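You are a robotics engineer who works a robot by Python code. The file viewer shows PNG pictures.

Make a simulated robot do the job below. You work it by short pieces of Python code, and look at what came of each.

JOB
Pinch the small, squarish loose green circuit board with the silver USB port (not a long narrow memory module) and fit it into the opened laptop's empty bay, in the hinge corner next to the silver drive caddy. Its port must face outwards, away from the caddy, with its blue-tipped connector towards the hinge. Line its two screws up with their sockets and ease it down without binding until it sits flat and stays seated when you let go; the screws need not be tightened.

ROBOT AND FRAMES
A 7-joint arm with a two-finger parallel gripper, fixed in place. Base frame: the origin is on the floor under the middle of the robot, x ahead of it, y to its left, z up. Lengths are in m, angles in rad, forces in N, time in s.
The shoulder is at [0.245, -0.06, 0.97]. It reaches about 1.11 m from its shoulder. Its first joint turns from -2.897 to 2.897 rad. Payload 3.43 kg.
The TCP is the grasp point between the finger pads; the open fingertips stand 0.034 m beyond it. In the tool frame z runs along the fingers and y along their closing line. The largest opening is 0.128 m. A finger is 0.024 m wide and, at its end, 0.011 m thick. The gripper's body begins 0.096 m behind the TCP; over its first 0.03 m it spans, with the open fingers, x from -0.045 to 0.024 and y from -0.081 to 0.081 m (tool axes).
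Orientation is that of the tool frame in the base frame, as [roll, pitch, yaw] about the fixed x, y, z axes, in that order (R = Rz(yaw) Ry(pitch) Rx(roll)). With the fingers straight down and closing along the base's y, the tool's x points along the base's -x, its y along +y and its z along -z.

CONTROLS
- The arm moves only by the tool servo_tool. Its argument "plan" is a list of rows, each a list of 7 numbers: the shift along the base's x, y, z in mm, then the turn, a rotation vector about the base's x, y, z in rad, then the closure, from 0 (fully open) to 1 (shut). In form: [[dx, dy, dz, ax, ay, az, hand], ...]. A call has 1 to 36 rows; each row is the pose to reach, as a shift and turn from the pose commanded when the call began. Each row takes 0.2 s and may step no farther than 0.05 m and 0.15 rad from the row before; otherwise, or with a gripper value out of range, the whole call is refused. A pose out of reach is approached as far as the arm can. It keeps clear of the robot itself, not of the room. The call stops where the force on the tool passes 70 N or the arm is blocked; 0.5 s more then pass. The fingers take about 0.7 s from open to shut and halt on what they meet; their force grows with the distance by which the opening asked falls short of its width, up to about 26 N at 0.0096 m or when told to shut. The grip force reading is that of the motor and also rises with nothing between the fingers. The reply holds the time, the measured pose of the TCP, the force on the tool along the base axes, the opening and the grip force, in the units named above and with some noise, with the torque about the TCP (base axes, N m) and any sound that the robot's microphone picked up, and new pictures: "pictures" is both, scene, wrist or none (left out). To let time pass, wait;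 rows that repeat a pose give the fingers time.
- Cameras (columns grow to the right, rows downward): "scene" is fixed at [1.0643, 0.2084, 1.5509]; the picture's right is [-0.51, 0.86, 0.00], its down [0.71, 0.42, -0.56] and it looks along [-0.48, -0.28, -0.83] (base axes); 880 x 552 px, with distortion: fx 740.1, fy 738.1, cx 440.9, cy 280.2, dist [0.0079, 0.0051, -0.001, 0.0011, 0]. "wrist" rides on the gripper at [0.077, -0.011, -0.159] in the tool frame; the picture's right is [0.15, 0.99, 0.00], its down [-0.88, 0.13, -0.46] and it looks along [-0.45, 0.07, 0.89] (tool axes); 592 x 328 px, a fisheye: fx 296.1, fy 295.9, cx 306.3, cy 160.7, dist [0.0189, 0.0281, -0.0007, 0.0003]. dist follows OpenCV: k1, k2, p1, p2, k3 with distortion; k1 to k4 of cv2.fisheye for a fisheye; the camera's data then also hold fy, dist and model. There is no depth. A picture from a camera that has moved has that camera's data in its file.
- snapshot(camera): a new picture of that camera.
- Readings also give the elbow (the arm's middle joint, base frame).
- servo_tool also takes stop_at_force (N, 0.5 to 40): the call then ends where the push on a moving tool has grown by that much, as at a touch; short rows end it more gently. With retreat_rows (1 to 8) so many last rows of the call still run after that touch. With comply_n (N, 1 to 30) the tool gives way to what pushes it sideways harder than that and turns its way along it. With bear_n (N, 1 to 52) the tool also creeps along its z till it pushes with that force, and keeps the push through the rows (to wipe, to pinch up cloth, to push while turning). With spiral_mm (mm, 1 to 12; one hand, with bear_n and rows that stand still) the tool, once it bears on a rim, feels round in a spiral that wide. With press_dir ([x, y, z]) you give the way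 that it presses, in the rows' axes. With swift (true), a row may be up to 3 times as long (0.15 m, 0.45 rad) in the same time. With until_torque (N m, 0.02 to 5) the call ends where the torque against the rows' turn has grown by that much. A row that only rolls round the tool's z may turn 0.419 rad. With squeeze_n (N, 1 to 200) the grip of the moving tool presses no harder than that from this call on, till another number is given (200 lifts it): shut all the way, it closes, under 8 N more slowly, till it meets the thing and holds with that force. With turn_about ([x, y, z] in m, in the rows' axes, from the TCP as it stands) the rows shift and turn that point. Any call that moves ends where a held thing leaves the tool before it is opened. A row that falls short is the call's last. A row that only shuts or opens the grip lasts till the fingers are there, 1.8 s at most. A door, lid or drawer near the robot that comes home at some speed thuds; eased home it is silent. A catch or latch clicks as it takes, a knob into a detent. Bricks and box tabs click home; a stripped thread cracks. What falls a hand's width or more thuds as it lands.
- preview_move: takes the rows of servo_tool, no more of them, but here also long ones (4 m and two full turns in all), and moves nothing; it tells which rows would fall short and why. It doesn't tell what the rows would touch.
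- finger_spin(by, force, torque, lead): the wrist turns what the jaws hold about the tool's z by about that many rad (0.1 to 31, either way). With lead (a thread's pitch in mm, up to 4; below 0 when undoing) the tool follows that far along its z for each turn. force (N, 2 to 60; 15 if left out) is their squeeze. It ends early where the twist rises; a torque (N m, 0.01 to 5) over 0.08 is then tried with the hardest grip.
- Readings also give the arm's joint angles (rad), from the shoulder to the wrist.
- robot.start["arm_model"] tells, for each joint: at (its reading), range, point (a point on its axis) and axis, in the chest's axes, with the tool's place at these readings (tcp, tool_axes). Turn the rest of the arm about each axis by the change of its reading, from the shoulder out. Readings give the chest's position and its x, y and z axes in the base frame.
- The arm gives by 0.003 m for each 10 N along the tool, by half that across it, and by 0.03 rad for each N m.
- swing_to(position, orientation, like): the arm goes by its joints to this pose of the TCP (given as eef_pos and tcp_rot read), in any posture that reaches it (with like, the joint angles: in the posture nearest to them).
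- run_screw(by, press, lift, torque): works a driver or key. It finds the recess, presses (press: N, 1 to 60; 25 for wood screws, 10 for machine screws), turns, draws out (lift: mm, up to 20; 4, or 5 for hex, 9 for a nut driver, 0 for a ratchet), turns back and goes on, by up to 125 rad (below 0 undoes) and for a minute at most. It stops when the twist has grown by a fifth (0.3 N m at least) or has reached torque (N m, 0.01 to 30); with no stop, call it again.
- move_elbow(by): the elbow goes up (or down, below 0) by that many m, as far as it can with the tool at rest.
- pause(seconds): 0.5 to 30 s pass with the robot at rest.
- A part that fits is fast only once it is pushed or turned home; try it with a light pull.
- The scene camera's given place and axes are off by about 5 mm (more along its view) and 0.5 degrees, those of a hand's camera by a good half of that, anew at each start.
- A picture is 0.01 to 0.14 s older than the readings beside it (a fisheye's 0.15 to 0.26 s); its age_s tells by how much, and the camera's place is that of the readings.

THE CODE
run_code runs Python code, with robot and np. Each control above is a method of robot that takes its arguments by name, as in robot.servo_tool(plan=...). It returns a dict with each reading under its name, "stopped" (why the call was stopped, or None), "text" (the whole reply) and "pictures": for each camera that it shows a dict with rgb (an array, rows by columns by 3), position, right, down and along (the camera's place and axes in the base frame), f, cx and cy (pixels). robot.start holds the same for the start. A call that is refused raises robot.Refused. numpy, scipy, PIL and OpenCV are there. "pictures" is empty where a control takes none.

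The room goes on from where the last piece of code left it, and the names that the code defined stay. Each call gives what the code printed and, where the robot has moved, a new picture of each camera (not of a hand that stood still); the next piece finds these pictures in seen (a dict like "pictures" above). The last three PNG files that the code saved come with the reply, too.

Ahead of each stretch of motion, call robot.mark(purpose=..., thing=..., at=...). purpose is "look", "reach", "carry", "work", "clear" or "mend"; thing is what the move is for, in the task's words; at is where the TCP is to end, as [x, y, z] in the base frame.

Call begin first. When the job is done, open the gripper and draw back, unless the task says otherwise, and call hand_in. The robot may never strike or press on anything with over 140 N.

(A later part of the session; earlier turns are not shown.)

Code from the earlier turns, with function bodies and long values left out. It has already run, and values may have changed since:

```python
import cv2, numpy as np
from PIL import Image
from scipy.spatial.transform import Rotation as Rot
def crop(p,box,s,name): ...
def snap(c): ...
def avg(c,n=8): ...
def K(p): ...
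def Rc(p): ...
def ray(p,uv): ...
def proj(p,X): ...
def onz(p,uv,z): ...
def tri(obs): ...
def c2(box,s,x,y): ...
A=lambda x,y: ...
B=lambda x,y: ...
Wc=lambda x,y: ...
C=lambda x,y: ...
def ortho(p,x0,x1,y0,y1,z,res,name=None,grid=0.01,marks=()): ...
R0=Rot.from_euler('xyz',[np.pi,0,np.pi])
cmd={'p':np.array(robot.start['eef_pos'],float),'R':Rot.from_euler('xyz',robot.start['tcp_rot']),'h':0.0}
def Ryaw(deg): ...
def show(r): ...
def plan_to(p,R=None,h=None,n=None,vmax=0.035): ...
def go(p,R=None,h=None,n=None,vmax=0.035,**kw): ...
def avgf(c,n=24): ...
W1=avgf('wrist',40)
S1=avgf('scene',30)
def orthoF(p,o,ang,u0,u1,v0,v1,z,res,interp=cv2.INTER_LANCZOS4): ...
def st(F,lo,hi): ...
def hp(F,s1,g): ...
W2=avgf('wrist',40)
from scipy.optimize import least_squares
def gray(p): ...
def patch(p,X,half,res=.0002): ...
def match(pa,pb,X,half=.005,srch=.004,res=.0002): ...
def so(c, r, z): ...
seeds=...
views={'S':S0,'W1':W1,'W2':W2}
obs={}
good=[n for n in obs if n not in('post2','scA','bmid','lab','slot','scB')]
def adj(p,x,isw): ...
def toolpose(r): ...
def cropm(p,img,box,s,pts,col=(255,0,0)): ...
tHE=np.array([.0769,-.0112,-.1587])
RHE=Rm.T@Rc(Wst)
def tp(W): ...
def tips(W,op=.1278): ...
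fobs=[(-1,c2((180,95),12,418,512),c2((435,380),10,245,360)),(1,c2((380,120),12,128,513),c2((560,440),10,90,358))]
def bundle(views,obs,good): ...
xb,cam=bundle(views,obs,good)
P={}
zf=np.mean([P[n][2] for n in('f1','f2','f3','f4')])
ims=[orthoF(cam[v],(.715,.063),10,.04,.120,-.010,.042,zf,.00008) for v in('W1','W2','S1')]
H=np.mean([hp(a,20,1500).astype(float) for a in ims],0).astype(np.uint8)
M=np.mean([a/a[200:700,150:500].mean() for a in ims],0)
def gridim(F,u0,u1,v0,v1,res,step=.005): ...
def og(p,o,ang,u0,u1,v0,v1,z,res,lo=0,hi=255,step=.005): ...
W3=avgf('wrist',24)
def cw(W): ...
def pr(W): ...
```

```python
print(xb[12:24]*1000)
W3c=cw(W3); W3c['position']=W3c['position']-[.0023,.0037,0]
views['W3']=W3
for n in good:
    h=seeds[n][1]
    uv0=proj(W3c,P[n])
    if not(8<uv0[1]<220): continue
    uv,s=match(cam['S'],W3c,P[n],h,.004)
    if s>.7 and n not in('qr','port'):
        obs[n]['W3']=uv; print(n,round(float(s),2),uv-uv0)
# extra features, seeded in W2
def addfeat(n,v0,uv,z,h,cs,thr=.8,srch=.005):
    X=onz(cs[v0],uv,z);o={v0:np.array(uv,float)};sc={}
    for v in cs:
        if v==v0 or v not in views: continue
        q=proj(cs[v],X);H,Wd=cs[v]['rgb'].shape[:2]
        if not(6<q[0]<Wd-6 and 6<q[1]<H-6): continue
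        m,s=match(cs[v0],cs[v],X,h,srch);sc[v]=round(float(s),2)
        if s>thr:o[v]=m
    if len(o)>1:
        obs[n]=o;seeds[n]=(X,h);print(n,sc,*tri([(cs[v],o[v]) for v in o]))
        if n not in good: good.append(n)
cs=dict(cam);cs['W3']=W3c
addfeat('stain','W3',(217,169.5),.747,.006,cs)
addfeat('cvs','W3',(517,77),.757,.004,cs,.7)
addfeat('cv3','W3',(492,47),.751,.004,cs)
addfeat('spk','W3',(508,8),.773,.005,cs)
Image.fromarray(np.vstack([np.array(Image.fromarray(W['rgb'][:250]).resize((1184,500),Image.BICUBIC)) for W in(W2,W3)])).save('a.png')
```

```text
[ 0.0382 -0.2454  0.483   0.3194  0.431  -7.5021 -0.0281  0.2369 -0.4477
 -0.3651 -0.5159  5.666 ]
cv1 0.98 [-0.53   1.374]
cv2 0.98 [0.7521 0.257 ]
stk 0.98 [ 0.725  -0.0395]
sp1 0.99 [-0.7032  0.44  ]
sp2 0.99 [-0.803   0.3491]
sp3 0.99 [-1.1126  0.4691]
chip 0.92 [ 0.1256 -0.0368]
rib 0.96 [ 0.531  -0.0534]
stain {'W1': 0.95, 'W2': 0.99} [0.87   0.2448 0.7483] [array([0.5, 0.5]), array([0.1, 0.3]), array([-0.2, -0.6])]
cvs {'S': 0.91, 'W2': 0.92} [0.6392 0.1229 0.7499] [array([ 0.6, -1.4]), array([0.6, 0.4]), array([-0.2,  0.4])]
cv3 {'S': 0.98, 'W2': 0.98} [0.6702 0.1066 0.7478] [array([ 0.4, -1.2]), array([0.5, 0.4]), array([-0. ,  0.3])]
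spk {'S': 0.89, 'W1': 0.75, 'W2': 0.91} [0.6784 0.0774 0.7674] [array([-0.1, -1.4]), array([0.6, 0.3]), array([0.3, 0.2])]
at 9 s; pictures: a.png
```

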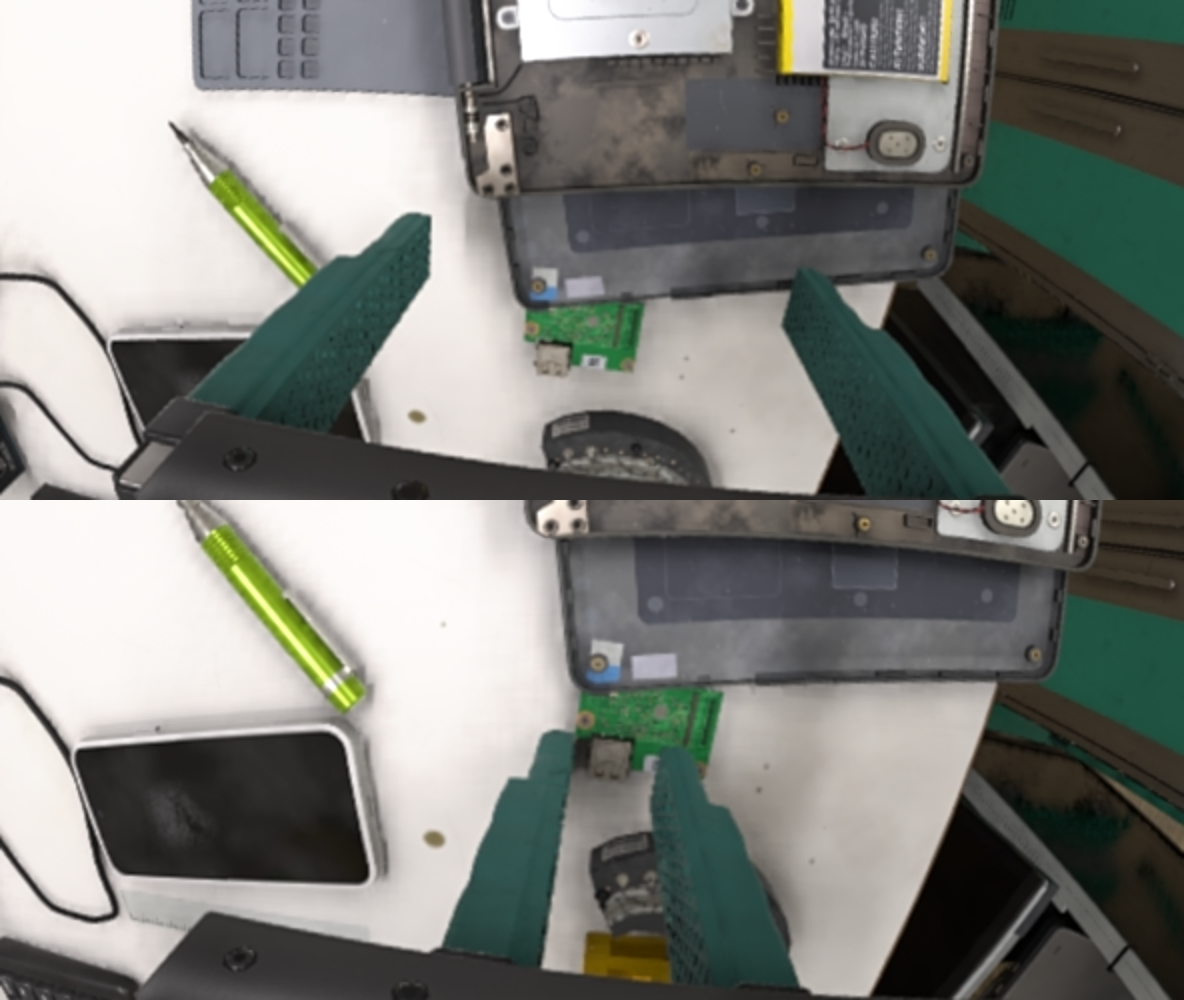

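```python
cs=dict(cam);cs['W3']=W3c; del cs['S1']
def handmask(W):
    m=np.zeros((328,592),np.uint8)
    rgb=W['rgb'].astype(int)
    teal=(rgb[...,1]>rgb[...,0]+12)&(rgb[...,2]>rgb[...,0]+8)&(abs(rgb[...,1]-rgb[...,2])<18)
    teal[:100]=0
    m[teal]=1;m=cv2.morphologyEx(m,cv2.MORPH_OPEN,np.ones((3,3)))
    cv2.fillPoly(m,[np.array([[0,328],[50,235],[85,195],[200,222],[350,240],[520,245],[592,328]])],1)
    return cv2.dilate(m,np.ones((25,25)))
masks={v:handmask(views[v]) for v in('W1','W2','W3')}
def vis(v,X):
    q=proj(cs[v],X);H,Wd=cs[v]['rgb'].shape[:2]
    if not(9<q[0]<Wd-9 and 9<q[1]<H-9): return False
    return v=='S' or not masks[v][int(q[1]),int(q[0])]
import time;t0=time.time();cnt=0
for v0 in('W1','W2','W3'):
    pts=cv2.goodFeaturesToTrack(np.log(gray(views[v0])+20),220,.004,9,mask=(1-masks[v0]).astype(np.uint8),blockSize=5).reshape(-1,2)
    for uv in pts:
        X=onz(cs[v0],uv,.76)
        if not(.63<X[0]<1.0 and -.2<X[1]<.35): continue
        if any(np.linalg.norm(proj(cs[v0],seeds[n][0])-uv)<6 for n in good): continue
        best=None
        for z in(.749,.76,.771):
            X=onz(cs[v0],uv,z);o={v0:uv.astype(float)};tot=0
            for v in cs:
                if v==v0 or not vis(v,X):continue
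                m,s=match(cs[v0],cs[v],X,.005,.004)
                if s>.88:o[v]=m;tot+=s
            if best is None or tot>best[0]:best=(tot,o,X)
        if len(best[1])>=2:
            X,e=tri([(cs[v],best[1][v]) for v in best[1]])
            if np.abs(e).max()<2.5 and .74<X[2]<.785:
                n='a%d'%cnt;cnt+=1;obs[n]=best[1];seeds[n]=(X,.005);good.append(n)
print(cnt,time.time()-t0,{v:sum(v in obs[n] for n in good) for v in views})
def wcam(W,he,e):
    p,Rt=tp(W);p=p+e[:3];Rt=Rot.from_rotvec(e[3:]).as_matrix()@Rt
    q=dict(W);q['position']=p+Rt@(tHE+he[:3]);q['right'],q['down'],q['along']=(Rt@RHE@Rot.from_rotvec(he[3:]).as_matrix()).T
    q['tp']=p;q['tR']=Rt;return q
def bundle(good):
    wn=[v for v in views if v[0]=='W']
    X0=np.array([tri([(cs[v],obs[n][v]) for v in obs[n]])[0] for n in good])
    def cams(x):
        c={'S':adj(views['S'],x[:6],0)}
        for i,v in enumerate(wn): c[v]=wcam(views[v],x[6:12],x[12+6*i:18+6*i])
        return c
    m=12+6*len(wn)+3
    sig=np.r_[[.004,.004,.007],[.007]*3,[.0025]*3,[.005]*3,np.tile([.002]*3+[.007]*3,len(wn)),[.001,.002,.0004]]
    idx={v:[i for i,n in enumerate(good) if v in obs[n]] for v in views}
    O={v:np.array([obs[good[i]][v] for i in idx[v]]) for v in views}
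    def f(x):
        c=cams(x);X=x[m:].reshape(-1,3);r=[x[:m]/sig]
        for v in views: r.append(((proj(c[v],X[idx[v]])-O[v])/.15).ravel())
        for s,w,sc in fobs:
            Pp=c['W1']['tp']+c['W1']['tR']@[-.0112+x[m-3],s*(.0645+x[m-2]),.034+x[m-1]]
            r+= [(proj(c['W1'],Pp)-w)/.35,(proj(c['S'],Pp)-sc)/.35]
        for s,w in((-1,c2((180,95),12,428,152)),(1,c2((380,120),12,233,160))):
            Pp=c['W1']['tp']+c['W1']['tR']@[.0112-x[m-3],s*(.0645+x[m-2]),.034+x[m-1]]
            r+= [(proj(c['W1'],Pp)-w)/.5]
        return np.concatenate(r)
    s=least_squares(f,np.r_[np.zeros(m),X0.ravel()],loss='soft_l1',f_scale=2,x_scale=.001,max_nfev=40)
    cov=np.linalg.inv(s.jac.T@s.jac)
    print('scene',s.x[:6]*1000,'\nhand',s.x[6:12]*1000,'fing',s.x[m-3:m]*1000,s.fun[-12:],'\nviews',s.x[12:m-3].reshape(-1,6)*1000,'\nrms',np.sqrt(np.mean(s.fun[m:]**2))*.15)
    return s.x,cams(s.x),dict(zip(good,s.x[m:].reshape(-1,3)))
for it in range(2):
    xb,cam,P=bundle(good)
    good=[n for n in good if max(np.abs(proj(cam[v],P[n])-obs[n][v]).max() for v in obs[n])<.4];print(len(good))
he=xb[6:12].copy()
for n in obs:
    if len(obs[n])>1 and not(n[0]=='a' and n[1:].isdigit()):
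        X,e=tri([(cam[v],obs[n][v]) for v in obs[n]]);print(n,np.round(X*1000,1),np.abs(e).max())
print(cam['W3']['tp'],Rot.from_matrix(cam['W3']['tR']).as_euler('xyz'))
```

```text
178 14.184570550918579 {'S': 166, 'W1': 137, 'W2': 137, 'W3': 95}
scene [ 1.0078 -3.7017 -7.1482 -6.4912 -2.9314 -3.4071] 
hand [-0.8787 -0.1832  3.1437  1.1168  1.3375 -3.7485] fing [-0.3141  0.2346 -0.0323] [-0.8901  0.9505  1.5035  1.0582  0.5693 -1.4948 -0.6335  0.075  -0.4567
 -0.7101 -0.1892  0.7619] 
views [[  1.3588   0.8594  -1.3913  -3.4727   1.347    2.8282]
 [  0.7547   1.3517  -0.091    3.9861   6.4226 -15.4855]
 [ -1.6864  -2.5192   0.5075  -3.5413   5.5958   2.1967]] 
rms 0.3639080108947961
164
scene [ 1.2022 -3.2538 -7.2812 -5.9317 -3.1779 -3.4953] 
hand [-0.7051 -0.2086  3.078   0.4425  1.2591 -3.6952] fing [-0.322   0.2698 -0.0329] [-0.8099  0.969   1.2991  0.9525  0.6027 -1.5321 -0.7086  0.0655 -0.4162
 -0.6877 -0.1578  0.7488] 
views [[  1.34     0.8116  -1.3751  -3.1843   0.6222   2.7037]
 [  0.7595   1.3203  -0.0828   4.3046   6.5844 -16.122 ]
 [ -1.7248  -2.5317   0.5283  -2.9823   5.3326   2.0311]] 
rms 0.10541385106890964
162
post1 [730.4  76.6 769.4] 0.1
post2 [735.2  97.2 772.4] 5.6
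warn [721.1   9.7 773.9] 0.1
lab [712.   37.7 773.7] 0.1
tab1 [752.   39.  770.5] 0.1
tab2 [830.6  55.  770.4] 0.1
f1 [769.6  83.9 765.8] 0.1
f2 [788.5  96.1 765.6] 0.1
f3 [779.6 100.8 765.6] 0.1
f4 [754.3  98.  765.9] 0.1
f5 [810.9  76.9 766. ] 0.1
padc [765.7  69.7 766. ] 0.1
h1 [829.8  93.3 770.7] 0.2
h2 [826.5 109.8 770.7] 0.2
cv1 [723.5 122.5 750.8] 0.2
cv2 [795.9 139.4 750.5] 0.1
stk [793.5 160.6 752.7] 0.1
sp1 [742.3 194.1 746. ] 0.1
sp2 [742.6 204.  745.9] 0.1
sp3 [710.4 232.8 745.8] 0.1
qr [784.8 198.  750.5] 0.1
chip [788.1 177.3 751.1] 0.2
scB [814.1 184.6 750. ] 0.3
scA [768.2 198.4 748.5] 0.9
slot [769.6 177.3 750.5] 0.0
port [803.5 200.5 755.1] 0.4
rib [807.3 162.8 751.8] 0.2
cad [785.7  57.9 773.7] 0.1
wire [706.1  84.1 768.4] 0.1
stain [870.4 246.1 745.4] 0.1
cvs [641.3 123.4 752.3] 0.1
cv3 [672.1 107.3 750. ] 0.1
spk [681.1  78.5 770.7] 0.1
[0.8024 0.1959 0.8013] [ 3.1395 -0.0025 -1.5729]
at 9 s; pictures: none, as the robot has not moved
```

```python
cam['S1']=adj(S1,xb[:6],0)
last={'e':xb[24:30].copy()}
def onboard(X): return .762<X[0]<.823 and .150<X[1]<.212
def locate(W,extra=None,verbose=True):
    mk=handmask(W)
    if extra is not None: mk=mk|extra
    e=last['e'].copy()
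    for it,sr in enumerate((.007,.002)):
        c=wcam(W,he,e);XX=[];UU=[]
        for n in good:
            X=P[n]
            if onboard(X) or (len(obs[n])<3 and set(obs[n])=={'W2','W3'} and X[0]<.83): continue
            q=proj(c,X)
            if not(9<q[0]<583 and 9<q[1]<319) or mk[int(q[1]),int(q[0])]: continue
            refs=[v for v in('W2','W3','S') if v in obs[n]]
            if not refs: continue
            v=min(refs,key=lambda v:np.linalg.norm(cam[v]['position']-c['position']))
            Xr=onz(cam[v],obs[n][v],X[2])
            m,s=match(cam[v],c,Xr,.005,sr)
            if s>.85:XX.append(X);UU.append(m)
        XX=np.array(XX);UU=np.array(UU)
        f=lambda e:np.r_[((proj(wcam(W,he,e),XX)-UU)/.15).ravel(),e/np.r_[[.003]*3,[.01]*3]]
        s=least_squares(f,e,loss='soft_l1',x_scale=.001);s=least_squares(f,s.x,loss='cauchy',f_scale=2,x_scale=.001);e=s.x
    last['e']=e;c=wcam(W,he,e)
    if verbose:
        rv=(Rot.from_matrix(c['tR'])*R0.inv()).as_euler('zyx',degrees=True)
        print('n',len(XX),'med %.2f'%(np.median(abs(s.fun))*.15),'tcp',np.round(c['tp']*1000,2),'tip',np.round((c['tp']+c['tR'][:,2]*.034)*1000,2),'yaw,ry,rx',np.round(rv,2),'err',np.round(e*1000,1),'cmd',np.round(cmd['p']*1000,1))
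    return c
c3=locate(W3)
Image.fromarray(np.hstack([og(cam[v],(0,0),0,.760,.825,.160,.212,.7552,.0001,0,h) for v,h in(('W2',200),('S1',230),('W3',230))])).save('c.png')
r4=go(cmd['p']+[.0007,.002,-.0152],n=5,stop_at_force=2.5)
W4=avgf('wrist',12); W4=avgf('wrist',16); c4=locate(W4)
crop(W4,(240,80,380,190),7,'b.png')
```

```text
n 46 med 0.05 tcp [802.41 195.89 801.33] tip [802.34 195.8  767.33] yaw,ry,rx [89.88  0.12 -0.14] err [-1.7 -2.5  0.5 -3.   5.4  2.1] cmd [803.8 199.  801. ]
time: 11.4
eef_pos: [0.8035, 0.1988, 0.7883]
tcp_rot: [-3.141, 0.004, -1.576]
force: [0.0, 0.6, 0.0]
torque: [-0.02, 0.02, -0.01]
opening: 0.0282
grasp_force: 0.0
joint angles: [-0.684, 0.644, -0.386, 1.775, -0.3, 0.721, -0.993]
elbow: [0.4917, 0.1179, 1.3102]
joints allow a turn about the tool's z of: [4.363, -2.269]
chest position: [0.2581, 0.0001, 0.9663]
chest axes: [[0.9999, 0.0, -0.0137], [0.0, 1.0, 0.0], [0.0137, 0.0, 0.9999]]
stopped in row 5: the force on the tool changed by as much as was asked; the commanded pose now lies on the row's line, as far along as the tool got
{'stopped': "stopped in row 5: the force on the tool changed by as much as was asked; the commanded pose now lies on the row's line, as far along as the tool got", 'time': 11.4, 'eef_pos': [0.8035, 0.1988, 0.7883], 'tcp_rot': [-3.141, 0.004, -1.576], 'force': [0.0, 0.6, 0.0], 'torque': [-0.02, 0.02, -0.01], 'opening': 0.0282, 'grasp_force': 0.0}
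n 36 med 0.09 tcp [804.23 200.88 786.62] tip [804.22 200.83 752.62] yaw,ry,rx [89.91  0.01 -0.09] err [ 1.7  2.7 -0.1 -1.6  2.5  2. ] cmd [804.5 201.  785.8]
at 11 s; pictures: scene, wrist, c.png, b.png
```

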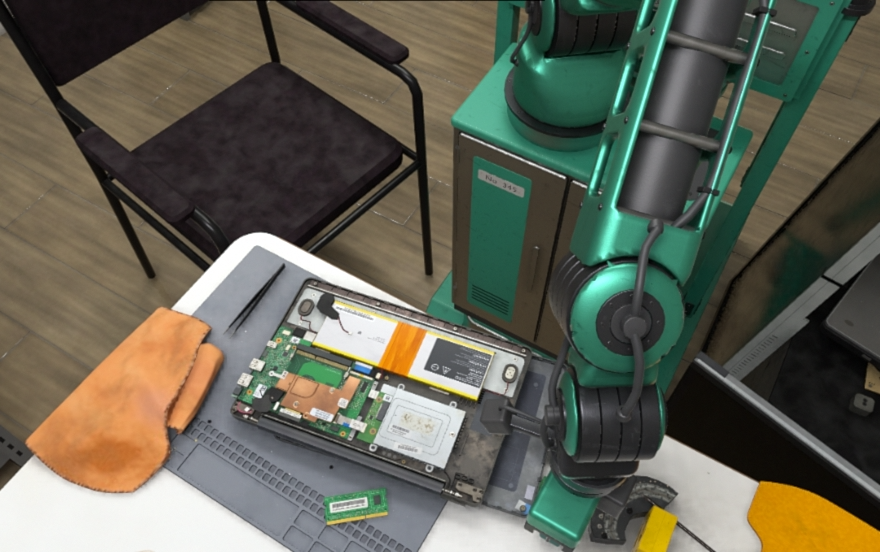

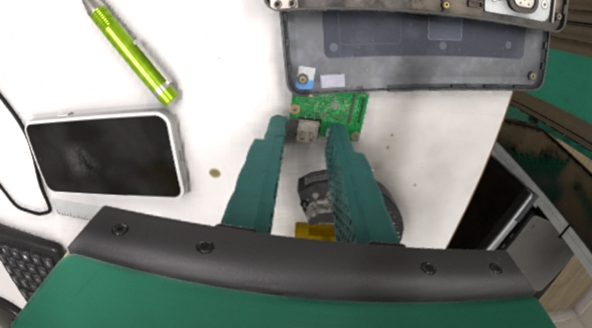

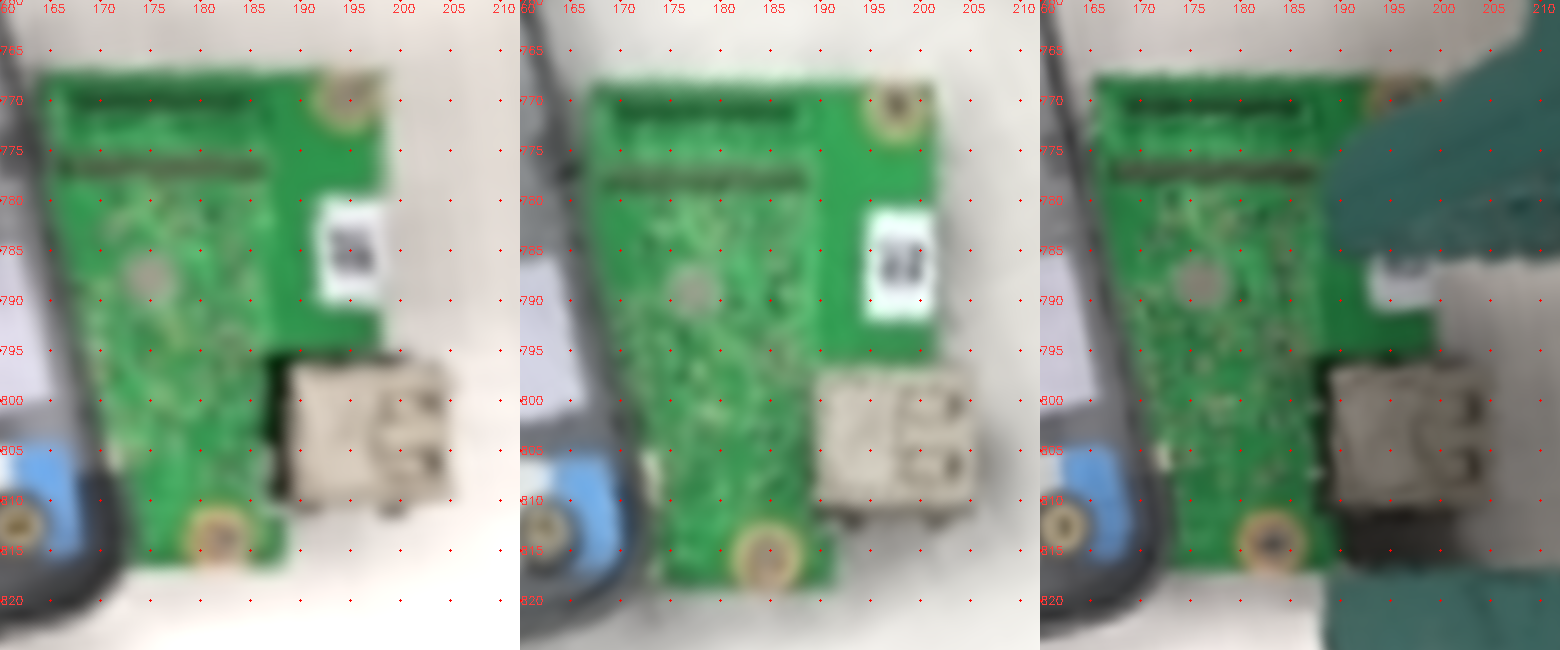

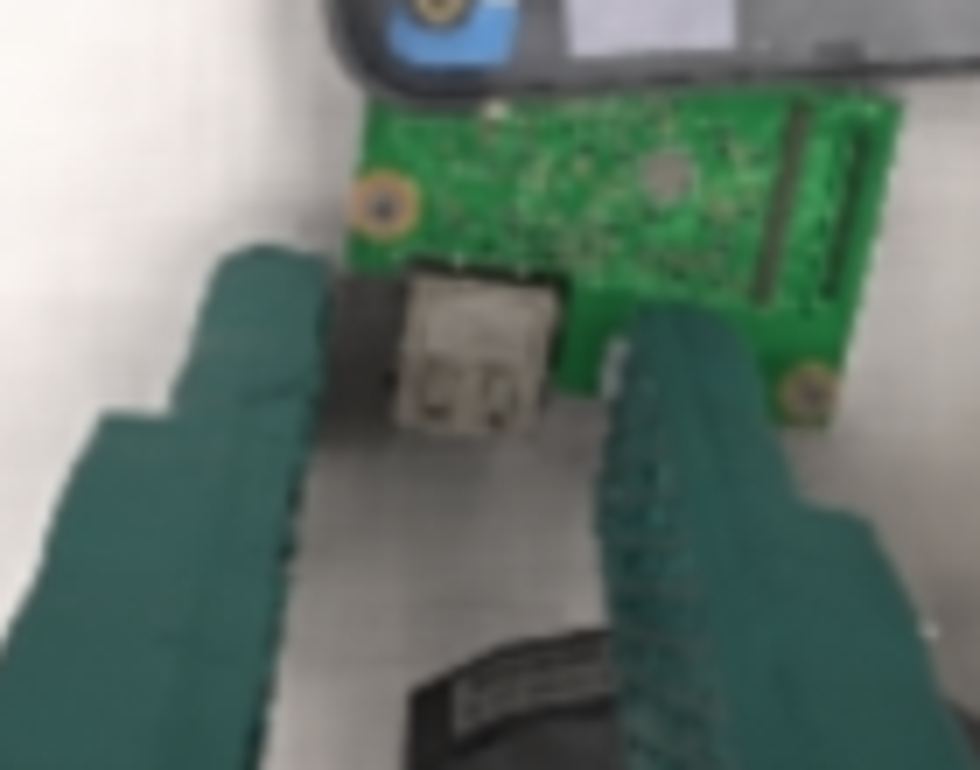

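```python
cmd['p']=np.array([.8045,.2009,.7866])
robot.mark(purpose='reach',thing='small green circuit board with the USB port',at=[0.8038,0.2007,0.7868])
r5=robot.servo_tool(plan=[[-.6,-.2,.2,0,0,0,.80],[-.7,-.2,.2,0,0,0,1.0],[-.7,-.2,.2,0,0,0,1.0]],squeeze_n=18)
cmd['p']=cmd['p']+[-.0007,-.0002,.0002];cmd['h']=1.0
print(r5['text'])
W5=avgf('wrist',16); c5=locate(W5)
crop(W5,(240,60,380,170),7,'b.png')
Image.fromarray(np.hstack([og(c,(0,0),0,.760,.825,.148,.212,.7505,.0001,0,230) for c in(c4,c5)])).save('a.png')
```

```text
time: 13.2
eef_pos: [0.8021, 0.1987, 0.7883]
tcp_rot: [3.139, 0.003, -1.575]
force: [-0.2, -0.1, 0.6]
torque: [-0.02, 0.03, 0.04]
opening: 0.0128
grasp_force: 15.9
joint angles: [-0.682, 0.644, -0.384, 1.773, -0.302, 0.726, -0.991]
elbow: [0.4917, 0.1179, 1.3102]
joints allow a turn about the tool's z of: [4.363, -2.269]
chest position: [0.2581, 0.0001, 0.9662]
chest axes: [[0.9999, 0.0, -0.0138], [0.0, 1.0, 0.0], [0.0138, 0.0, 0.9999]]
n 36 med 0.10 tcp [803.35 201.06 786.88] tip [803.2  201.04 752.88] yaw,ry,rx [89.93  0.26 -0.04] err [ 1.7  0.9 -0.3  0.9  0.1  2. ] cmd [803.8 200.7 786.8]
at 13 s; pictures: scene, wrist, b.png, a.png
```

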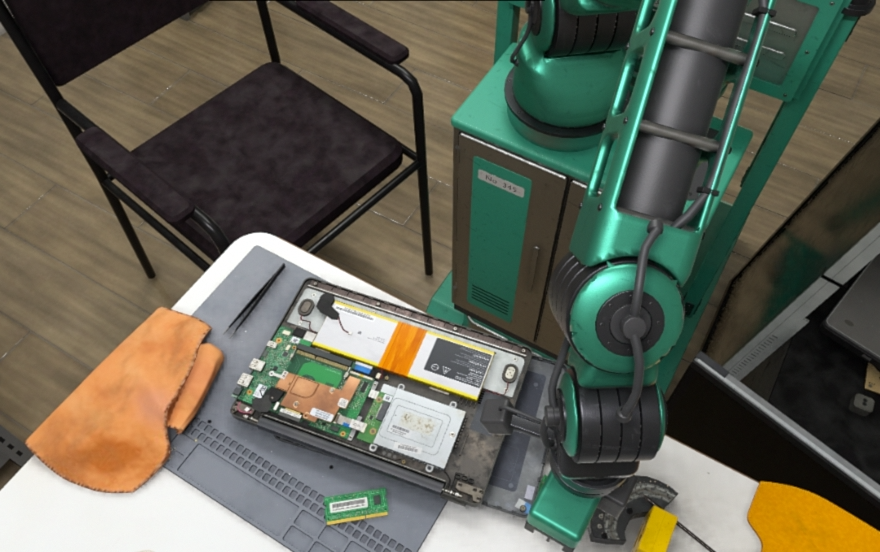

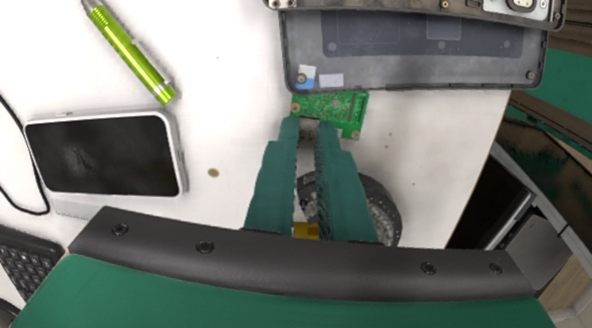

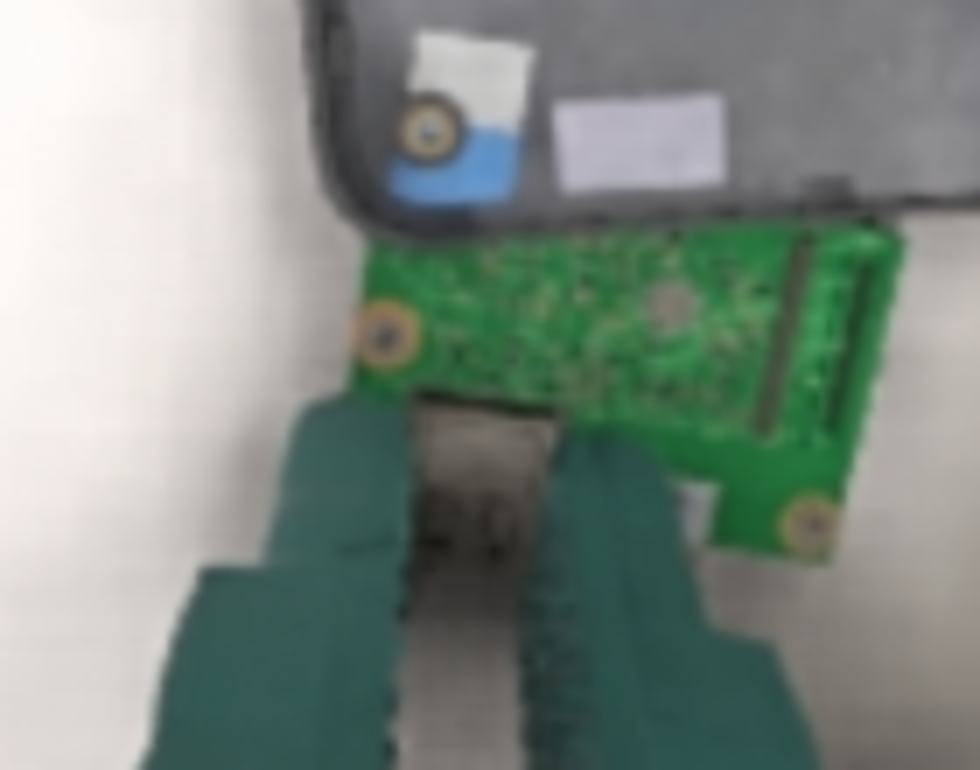

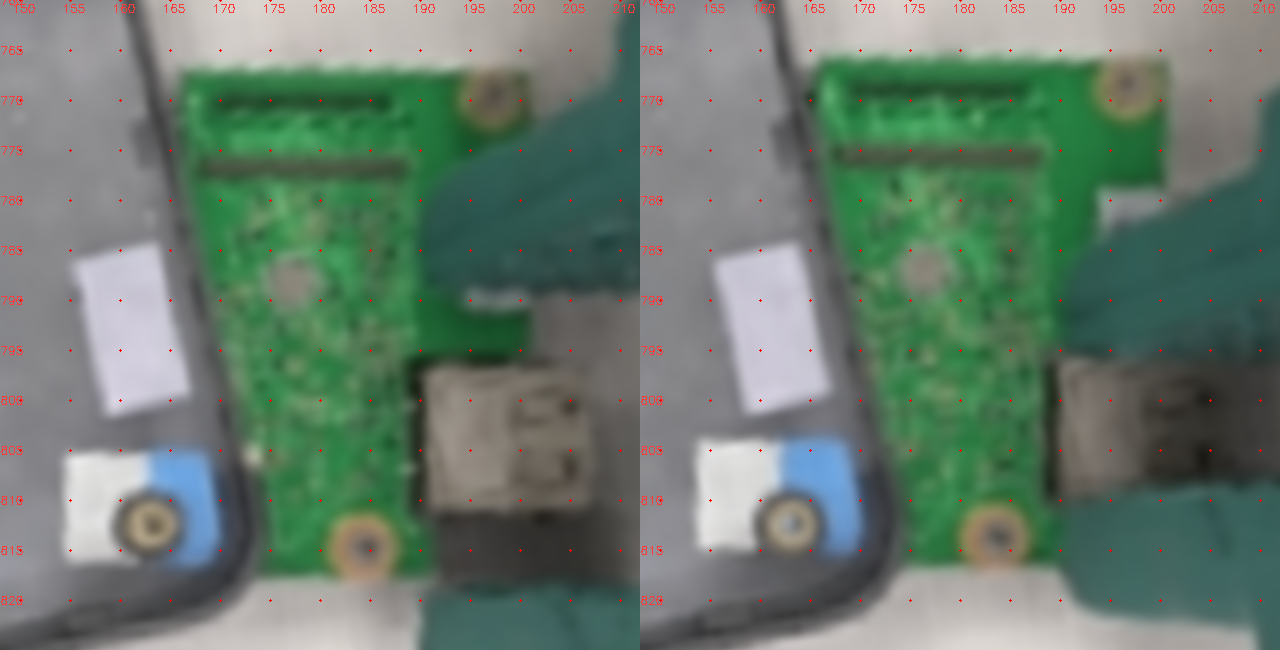

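```python
robot.mark(purpose='carry',thing='small green circuit board with the USB port',at=[0.8038,0.2087,0.812])
rows=[[0,2,.3],[0,5.5,.7],[0,7.5,2],[0,8,6],[0,8,11],[0,8,16],[0,7.5,21],[0,7,24],[0,7,25]]
r6=robot.servo_tool(plan=[[*r,0,0,0,1.0] for r in rows],stop_at_force=4)
print(r6['text'])
if not r6['stopped']: cmd['p']=cmd['p']+np.array(rows[-1])/1000
W6=avgf('wrist',16); c6=locate(W6)
crop(W6,(240,60,380,170),7,'b.png')
```

```text
time: 15.5
eef_pos: [0.8016, 0.2062, 0.8137]
tcp_rot: [3.139, 0.001, -1.574]
force: [0.1, -0.1, 0.2]
torque: [0.01, -0.01, 0.01]
opening: 0.0128
grasp_force: 16.1
joint angles: [-0.689, 0.611, -0.379, 1.754, -0.3, 0.777, -0.977]
elbow: [0.4825, 0.1134, 1.3193]
joints allow a turn about the tool's z of: [4.538, -2.269]
chest position: [0.2581, 0.0001, 0.9663]
chest axes: [[0.9999, 0.0, -0.0137], [0.0, 1.0, 0.0], [0.0137, 0.0, 0.9999]]
n 29 med 0.09 tcp [802.63 207.64 810.91] tip [802.45 207.74 776.91] yaw,ry,rx [89.94  0.3   0.17] err [ 1.   0.6 -1.7  1.4  1.6  1.1] cmd [803.8 207.7 811.8]
at 16 s; pictures: scene, wrist, b.png
```

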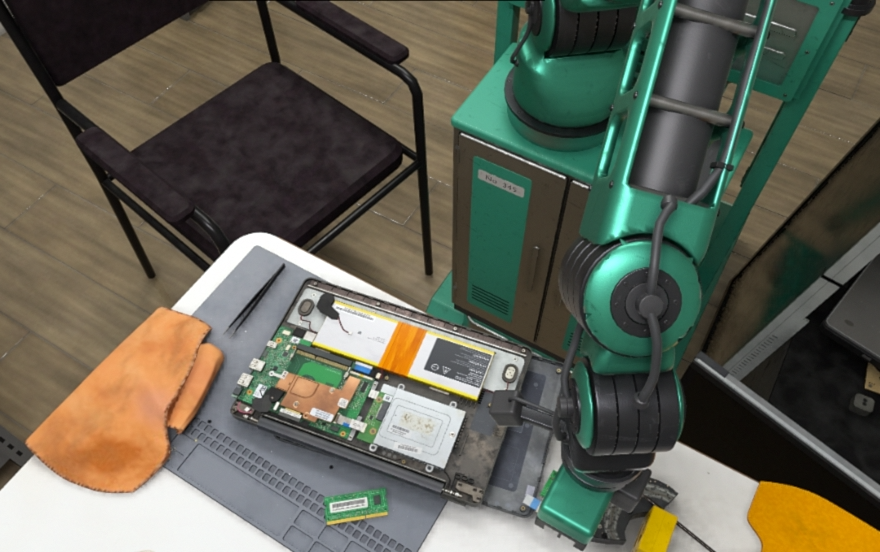

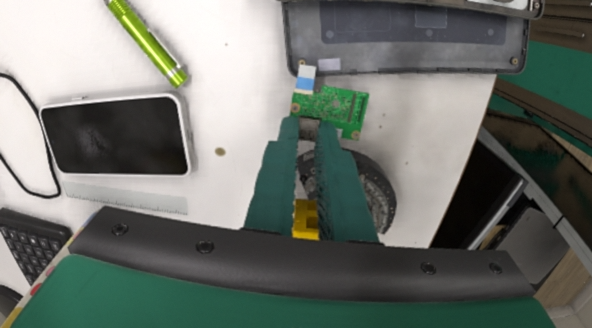

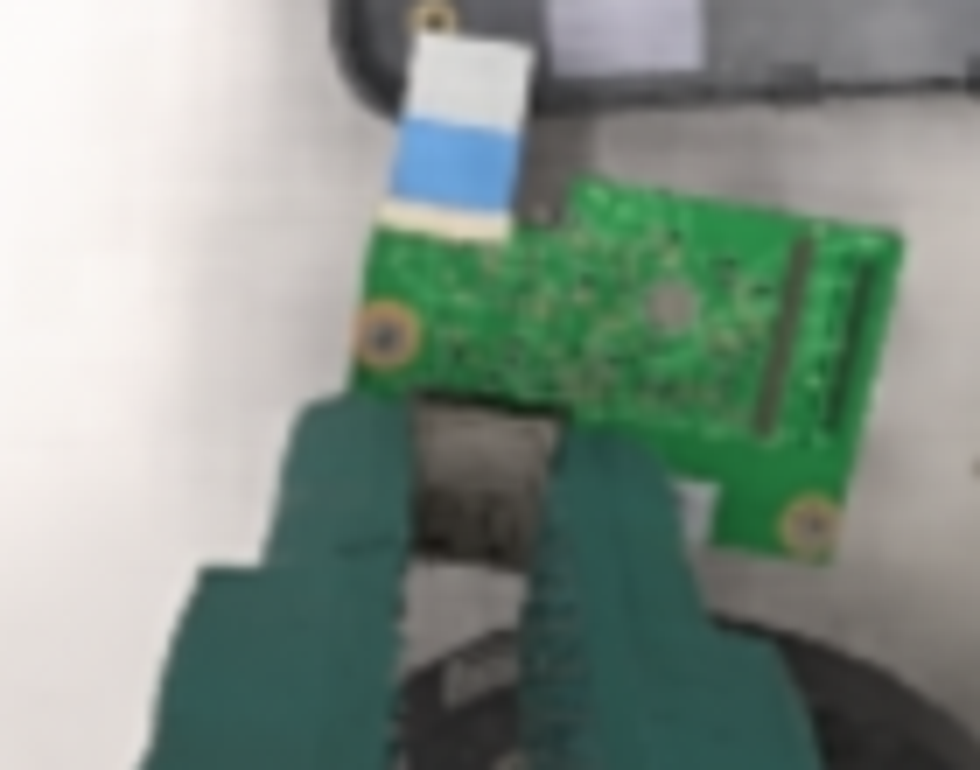

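```python
cb=dict(c5);cb['rgb']=W6['rgb'];cb['F']=W6['F']
Image.fromarray(og(cb,(0,0),0,.760,.825,.148,.212,.7505,.00007,0,230)).save('a.png')
zf=np.mean([P[n][2] for n in('f1','f2','f3','f4') if n in P]);print(zf)
def edge(p,o,ang,z,along,a0,a1,b,w,sign,ch=None,n=8):
    # fit an edge; along='u' means the edge runs along u at v~b
    res=.00005;out=[]
    for s0,s1 in zip(np.linspace(a0,a1,n+1)[:-1],np.linspace(a0,a1,n+1)[1:]):
        F=orthoF(p,o,ang,s0,s1,b-w,b+w,z,res,cv2.INTER_CUBIC) if along=='u' else orthoF(p,o,ang,b-w,b+w,s0,s1,z,res,cv2.INTER_CUBIC).transpose(1,0,2)
        pr_=(F.mean(2) if ch is None else F@np.array(ch,np.float32)).mean(0)
        from scipy.ndimage import gaussian_filter1d
        g=gaussian_filter1d(pr_,5,order=1,mode='nearest')*sign;out.append([(s0+s1)/2,b-w+g.argmax()*res])
    out=np.array(out);k=np.polyfit(out[:,0]-out[:,0].mean(),out[:,1],1)
    return round(k[1]*1000,2),round(np.degrees(k[0]),2),round(np.std(out[:,1]-np.polyval(k,out[:,0]-out[:,0].mean()))*1000,2)
O=(.715,.064)
for v in('W1','W2','S1'):
    c=cam[v]
    print(v,'padend',edge(c,O,10,zf,'v',-.002,.008,.052,.002,1,[1,0,-1]),'padleft',edge(c,O,10,zf,'u',.028,.050,-.0035,.002,-1,[1,0,-1]),
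      'caddy',edge(c,O,10,.7735,'u',.038,.104,-.012,.003,-1),'wallout',edge(c,O,10,zf+.004,'u',.03,.095,.037,.002,-1,[1,0,-.6]),'wallin',edge(c,O,10,zf,'u',.03,.108,.0345,.0015,-1),
      'bracket',edge(c,O,10,.7707,'v',.008,.032,.1145,.003,1))
print('caddy far',edge(cam['S'],O,10,.7735,'v',-.095,-.015,.108,.003,-1),'batt',edge(cam['S'],O,10,.7735,'v',-.21,-.01,.019,.003,-1,[1,1,-1],20))
print('board top',edge(cb,(0,0),0,.7505,'v',.167,.192,.766,.002,-1),'bot',edge(cb,(0,0),0,.7505,'v',.172,.189,.8165,.002,1),'left',edge(cb,(0,0),0,.7505,'u',.768,.795,.1655,.002,1,[-1,1,0]),'right',edge(cb,(0,0),0,.7505,'u',.772,.778,.2007,.002,1))
Image.fromarray(np.hstack([og(cam[v],O,10,.04,.125,-.018,.044,zf,.00009,l,h) for v,l,h in(('W1',20,230),('W2',20,130))])).save('b.png')
```

```text
0.7657201784751517
W1 padend (np.float64(52.48), np.float64(2.29), np.float64(0.0)) padleft (np.float64(-3.71), np.float64(0.29), np.float64(0.18)) caddy (np.float64(-12.66), np.float64(0.14), np.float64(0.06)) wallout (np.float64(36.24), np.float64(0.11), np.float64(0.28)) wallin (np.float64(35.58), np.float64(0.07), np.float64(0.09)) bracket (np.float64(114.39), np.float64(-1.36), np.float64(0.24))
W2 padend (np.float64(52.55), np.float64(0.76), np.float64(0.02)) padleft (np.float64(-3.78), np.float64(0.24), np.float64(0.02)) caddy (np.float64(-13.17), np.float64(0.19), np.float64(0.05)) wallout (np.float64(36.38), np.float64(0.2), np.float64(0.07)) wallin (np.float64(34.26), np.float64(0.46), np.float64(0.15)) bracket (np.float64(114.78), np.float64(-1.24), np.float64(0.16))
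S1 padend (np.float64(52.81), np.float64(1.72), np.float64(0.3)) padleft (np.float64(-3.78), np.float64(1.33), np.float64(0.19)) caddy (np.float64(-13.03), np.float64(0.33), np.float64(0.07)) wallout (np.float64(36.41), np.float64(0.08), np.float64(0.11)) wallin (np.float64(35.66), np.float64(0.03), np.float64(0.04)) bracket (np.float64(114.91), np.float64(-0.73), np.float64(0.03))
caddy far (np.float64(108.98), np.float64(-0.22), np.float64(0.09)) batt (np.float64(19.8), np.float64(-0.2), np.float64(0.1))
board top (np.float64(765.86), np.float64(0.65), np.float64(0.04)) bot (np.float64(816.57), np.float64(0.69), np.float64(0.07)) left (np.float64(165.67), np.float64(-0.39), np.float64(0.06)) right (np.float64(200.47), np.float64(-4.77), np.float64(0.19))
at 16 s; pictures: a.png, b.png
```

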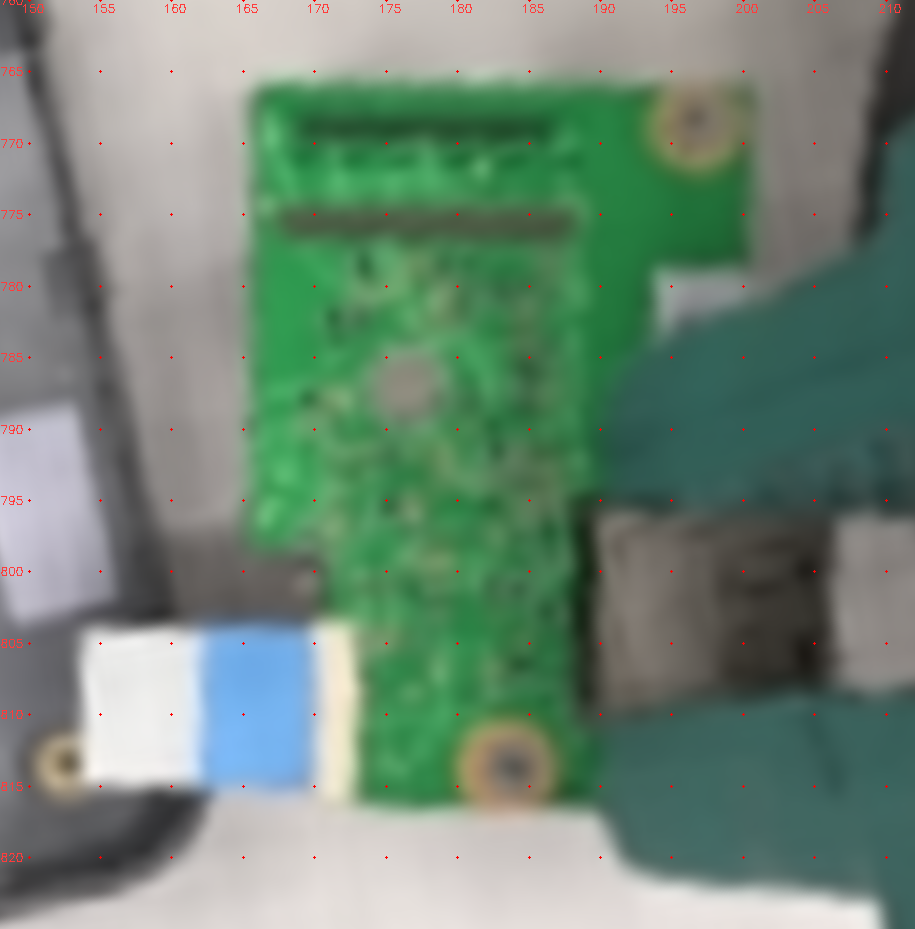

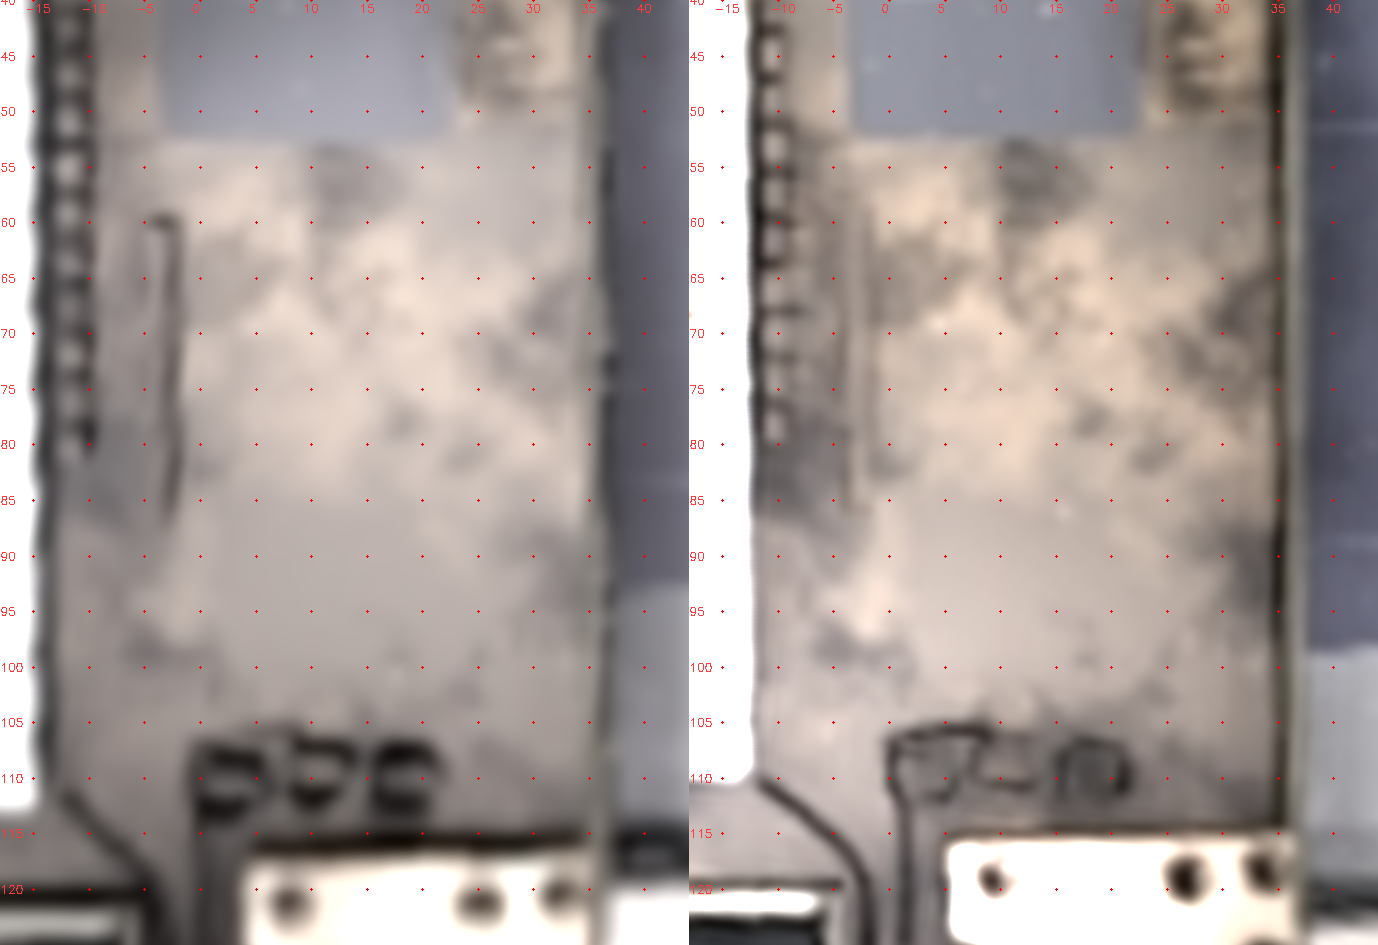

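```python
def T_of(p,Rm): T=np.eye(4);T[:3,:3]=Rm;T[:3,3]=p;return T
Rz=lambda d:Rot.from_euler('z',d,degrees=True).as_matrix()
Tb5=T_of([.76572,.16578,.7505],Rz(-.55))      # board frame: top-left corner of its top face
Ttb=np.linalg.inv(T_of(c5['tp'],c5['tR']))@Tb5
TL=T_of([*O,zf],Rz(10))
def goal(u,v,h,yaw=.2): return TL@T_of([u/1000,v/1000,h/1000],Rz(yaw))@np.linalg.inv(Ttb)
def bpose(c,Ttb_=None):
    T=np.linalg.inv(TL)@T_of(c['tp'],c['tR'])@(Ttb if Ttb_ is None else Ttb_)
    A_=T@[.0024,.0308,0,1];B_=T@[.0478,.0183,0,1]
    print('board corner u,v,h',np.round(T[:3,3]*1000,2),'yaw,ry,rx',np.round(Rot.from_matrix(T[:3,:3]).as_euler('zyx',degrees=True),2),'A',np.round(A_[:3]*1000,2),'B',np.round(B_[:3]*1000,2));return T
G=goal(52.3,-.9,13);print(G, Rot.from_matrix(G[:3,:3]).as_euler('xyz'))
pg=G[:3,3]+[.0007,0,0];Rg=Ryaw(100.75)
d=pg-cmd['p'];rv=(Rg*cmd['R'].inv()).as_rotvec();n=11;rows=[]
for i in range(1,n+1):
    t=i/n;s=10*t**3-15*t**4+6*t**5
    q=d*s*1000;q[2]+=9*np.sin(np.pi*min(1,s**.7))
    rows.append([float(x) for x in(*q,*(rv*s),1.0)])
print(np.round(rows,2))
robot.mark(purpose='carry',thing='small green circuit board with the USB port',at=[float(pg[0]),float(pg[1]),0.806])
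r7=robot.servo_tool(plan=rows);print(r7['text']);cmd.update(p=pg,R=Rg)
W7=avgf('wrist',16)
bm=np.zeros((328,592),np.uint8);cv2.fillPoly(bm,[np.array([[299,63],[317,65],[315,84],[370,92],[360,143],[288,118]])],1);bm=cv2.dilate(bm,np.ones((21,21)))
c7=locate(W7,bm);bpose(c7)
crop(W7,(240,45,400,170),7,'b.png')
```

```text
[[ 0.1853 -0.9827 -0.0043  0.7971]
 [-0.9827 -0.1853 -0.0015  0.1139]
 [ 0.0006  0.0045 -1.      0.8151]
 [ 0.      0.      0.      1.    ]] [ 3.1371 -0.0006 -1.3844]
[[ -0.04  -0.61   0.86  -0.    -0.     0.     1.  ]
 [ -0.27  -4.21   3.3   -0.    -0.     0.01   1.  ]
 [ -0.78 -12.1    6.55  -0.    -0.     0.02   1.  ]
 [ -1.55 -24.09   9.28  -0.    -0.     0.05   1.  ]
 [ -2.51 -38.96  10.3   -0.    -0.     0.08   1.  ]
 [ -3.54 -54.86   9.42  -0.    -0.     0.11   1.  ]
 [ -4.49 -69.74   7.45  -0.    -0.     0.14   1.  ]
 [ -5.27 -81.73   5.44  -0.    -0.     0.16   1.  ]
 [ -5.78 -89.61   4.05  -0.    -0.     0.18   1.  ]
 [ -6.01 -93.21   3.41  -0.    -0.     0.19   1.  ]
 [ -6.05 -93.82   3.3   -0.    -0.     0.19   1.  ]]
time: 18.0
eef_pos: [0.7973, 0.1128, 0.8155]
tcp_rot: [3.139, 0.002, -1.387]
force: [-0.5, -0.3, 0.3]
torque: [0.02, 0.01, 0.0]
opening: 0.0128
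grasp_force: 16.0
joint angles: [-0.634, 0.559, -0.49, 1.874, -0.339, 0.724, -1.314]
elbow: [0.4774, 0.0865, 1.3389]
joints allow a turn about the tool's z of: [4.538, -1.92]
chest position: [0.2582, 0.0001, 0.9662]
chest axes: [[0.9999, 0.0, -0.0138], [0.0, 1.0, 0.0], [0.0138, 0.0, 0.9999]]
n 65 med 0.12 tcp [798.42 115.34 815.47] tip [798.23 115.24 781.47] yaw,ry,rx [100.56   0.33  -0.17] err [ 2.1  1.   0.5 -3.3  3.5  1. ] cmd [797.8 113.9 815.1]
board corner u,v,h [53.77  0.33 13.48] yaw,ry,rx [ 0.08  0.1  -0.07] A [56.12 31.13 13.44] B [101.54  18.7   13.38]
at 18 s; pictures: scene, wrist, b.png
```

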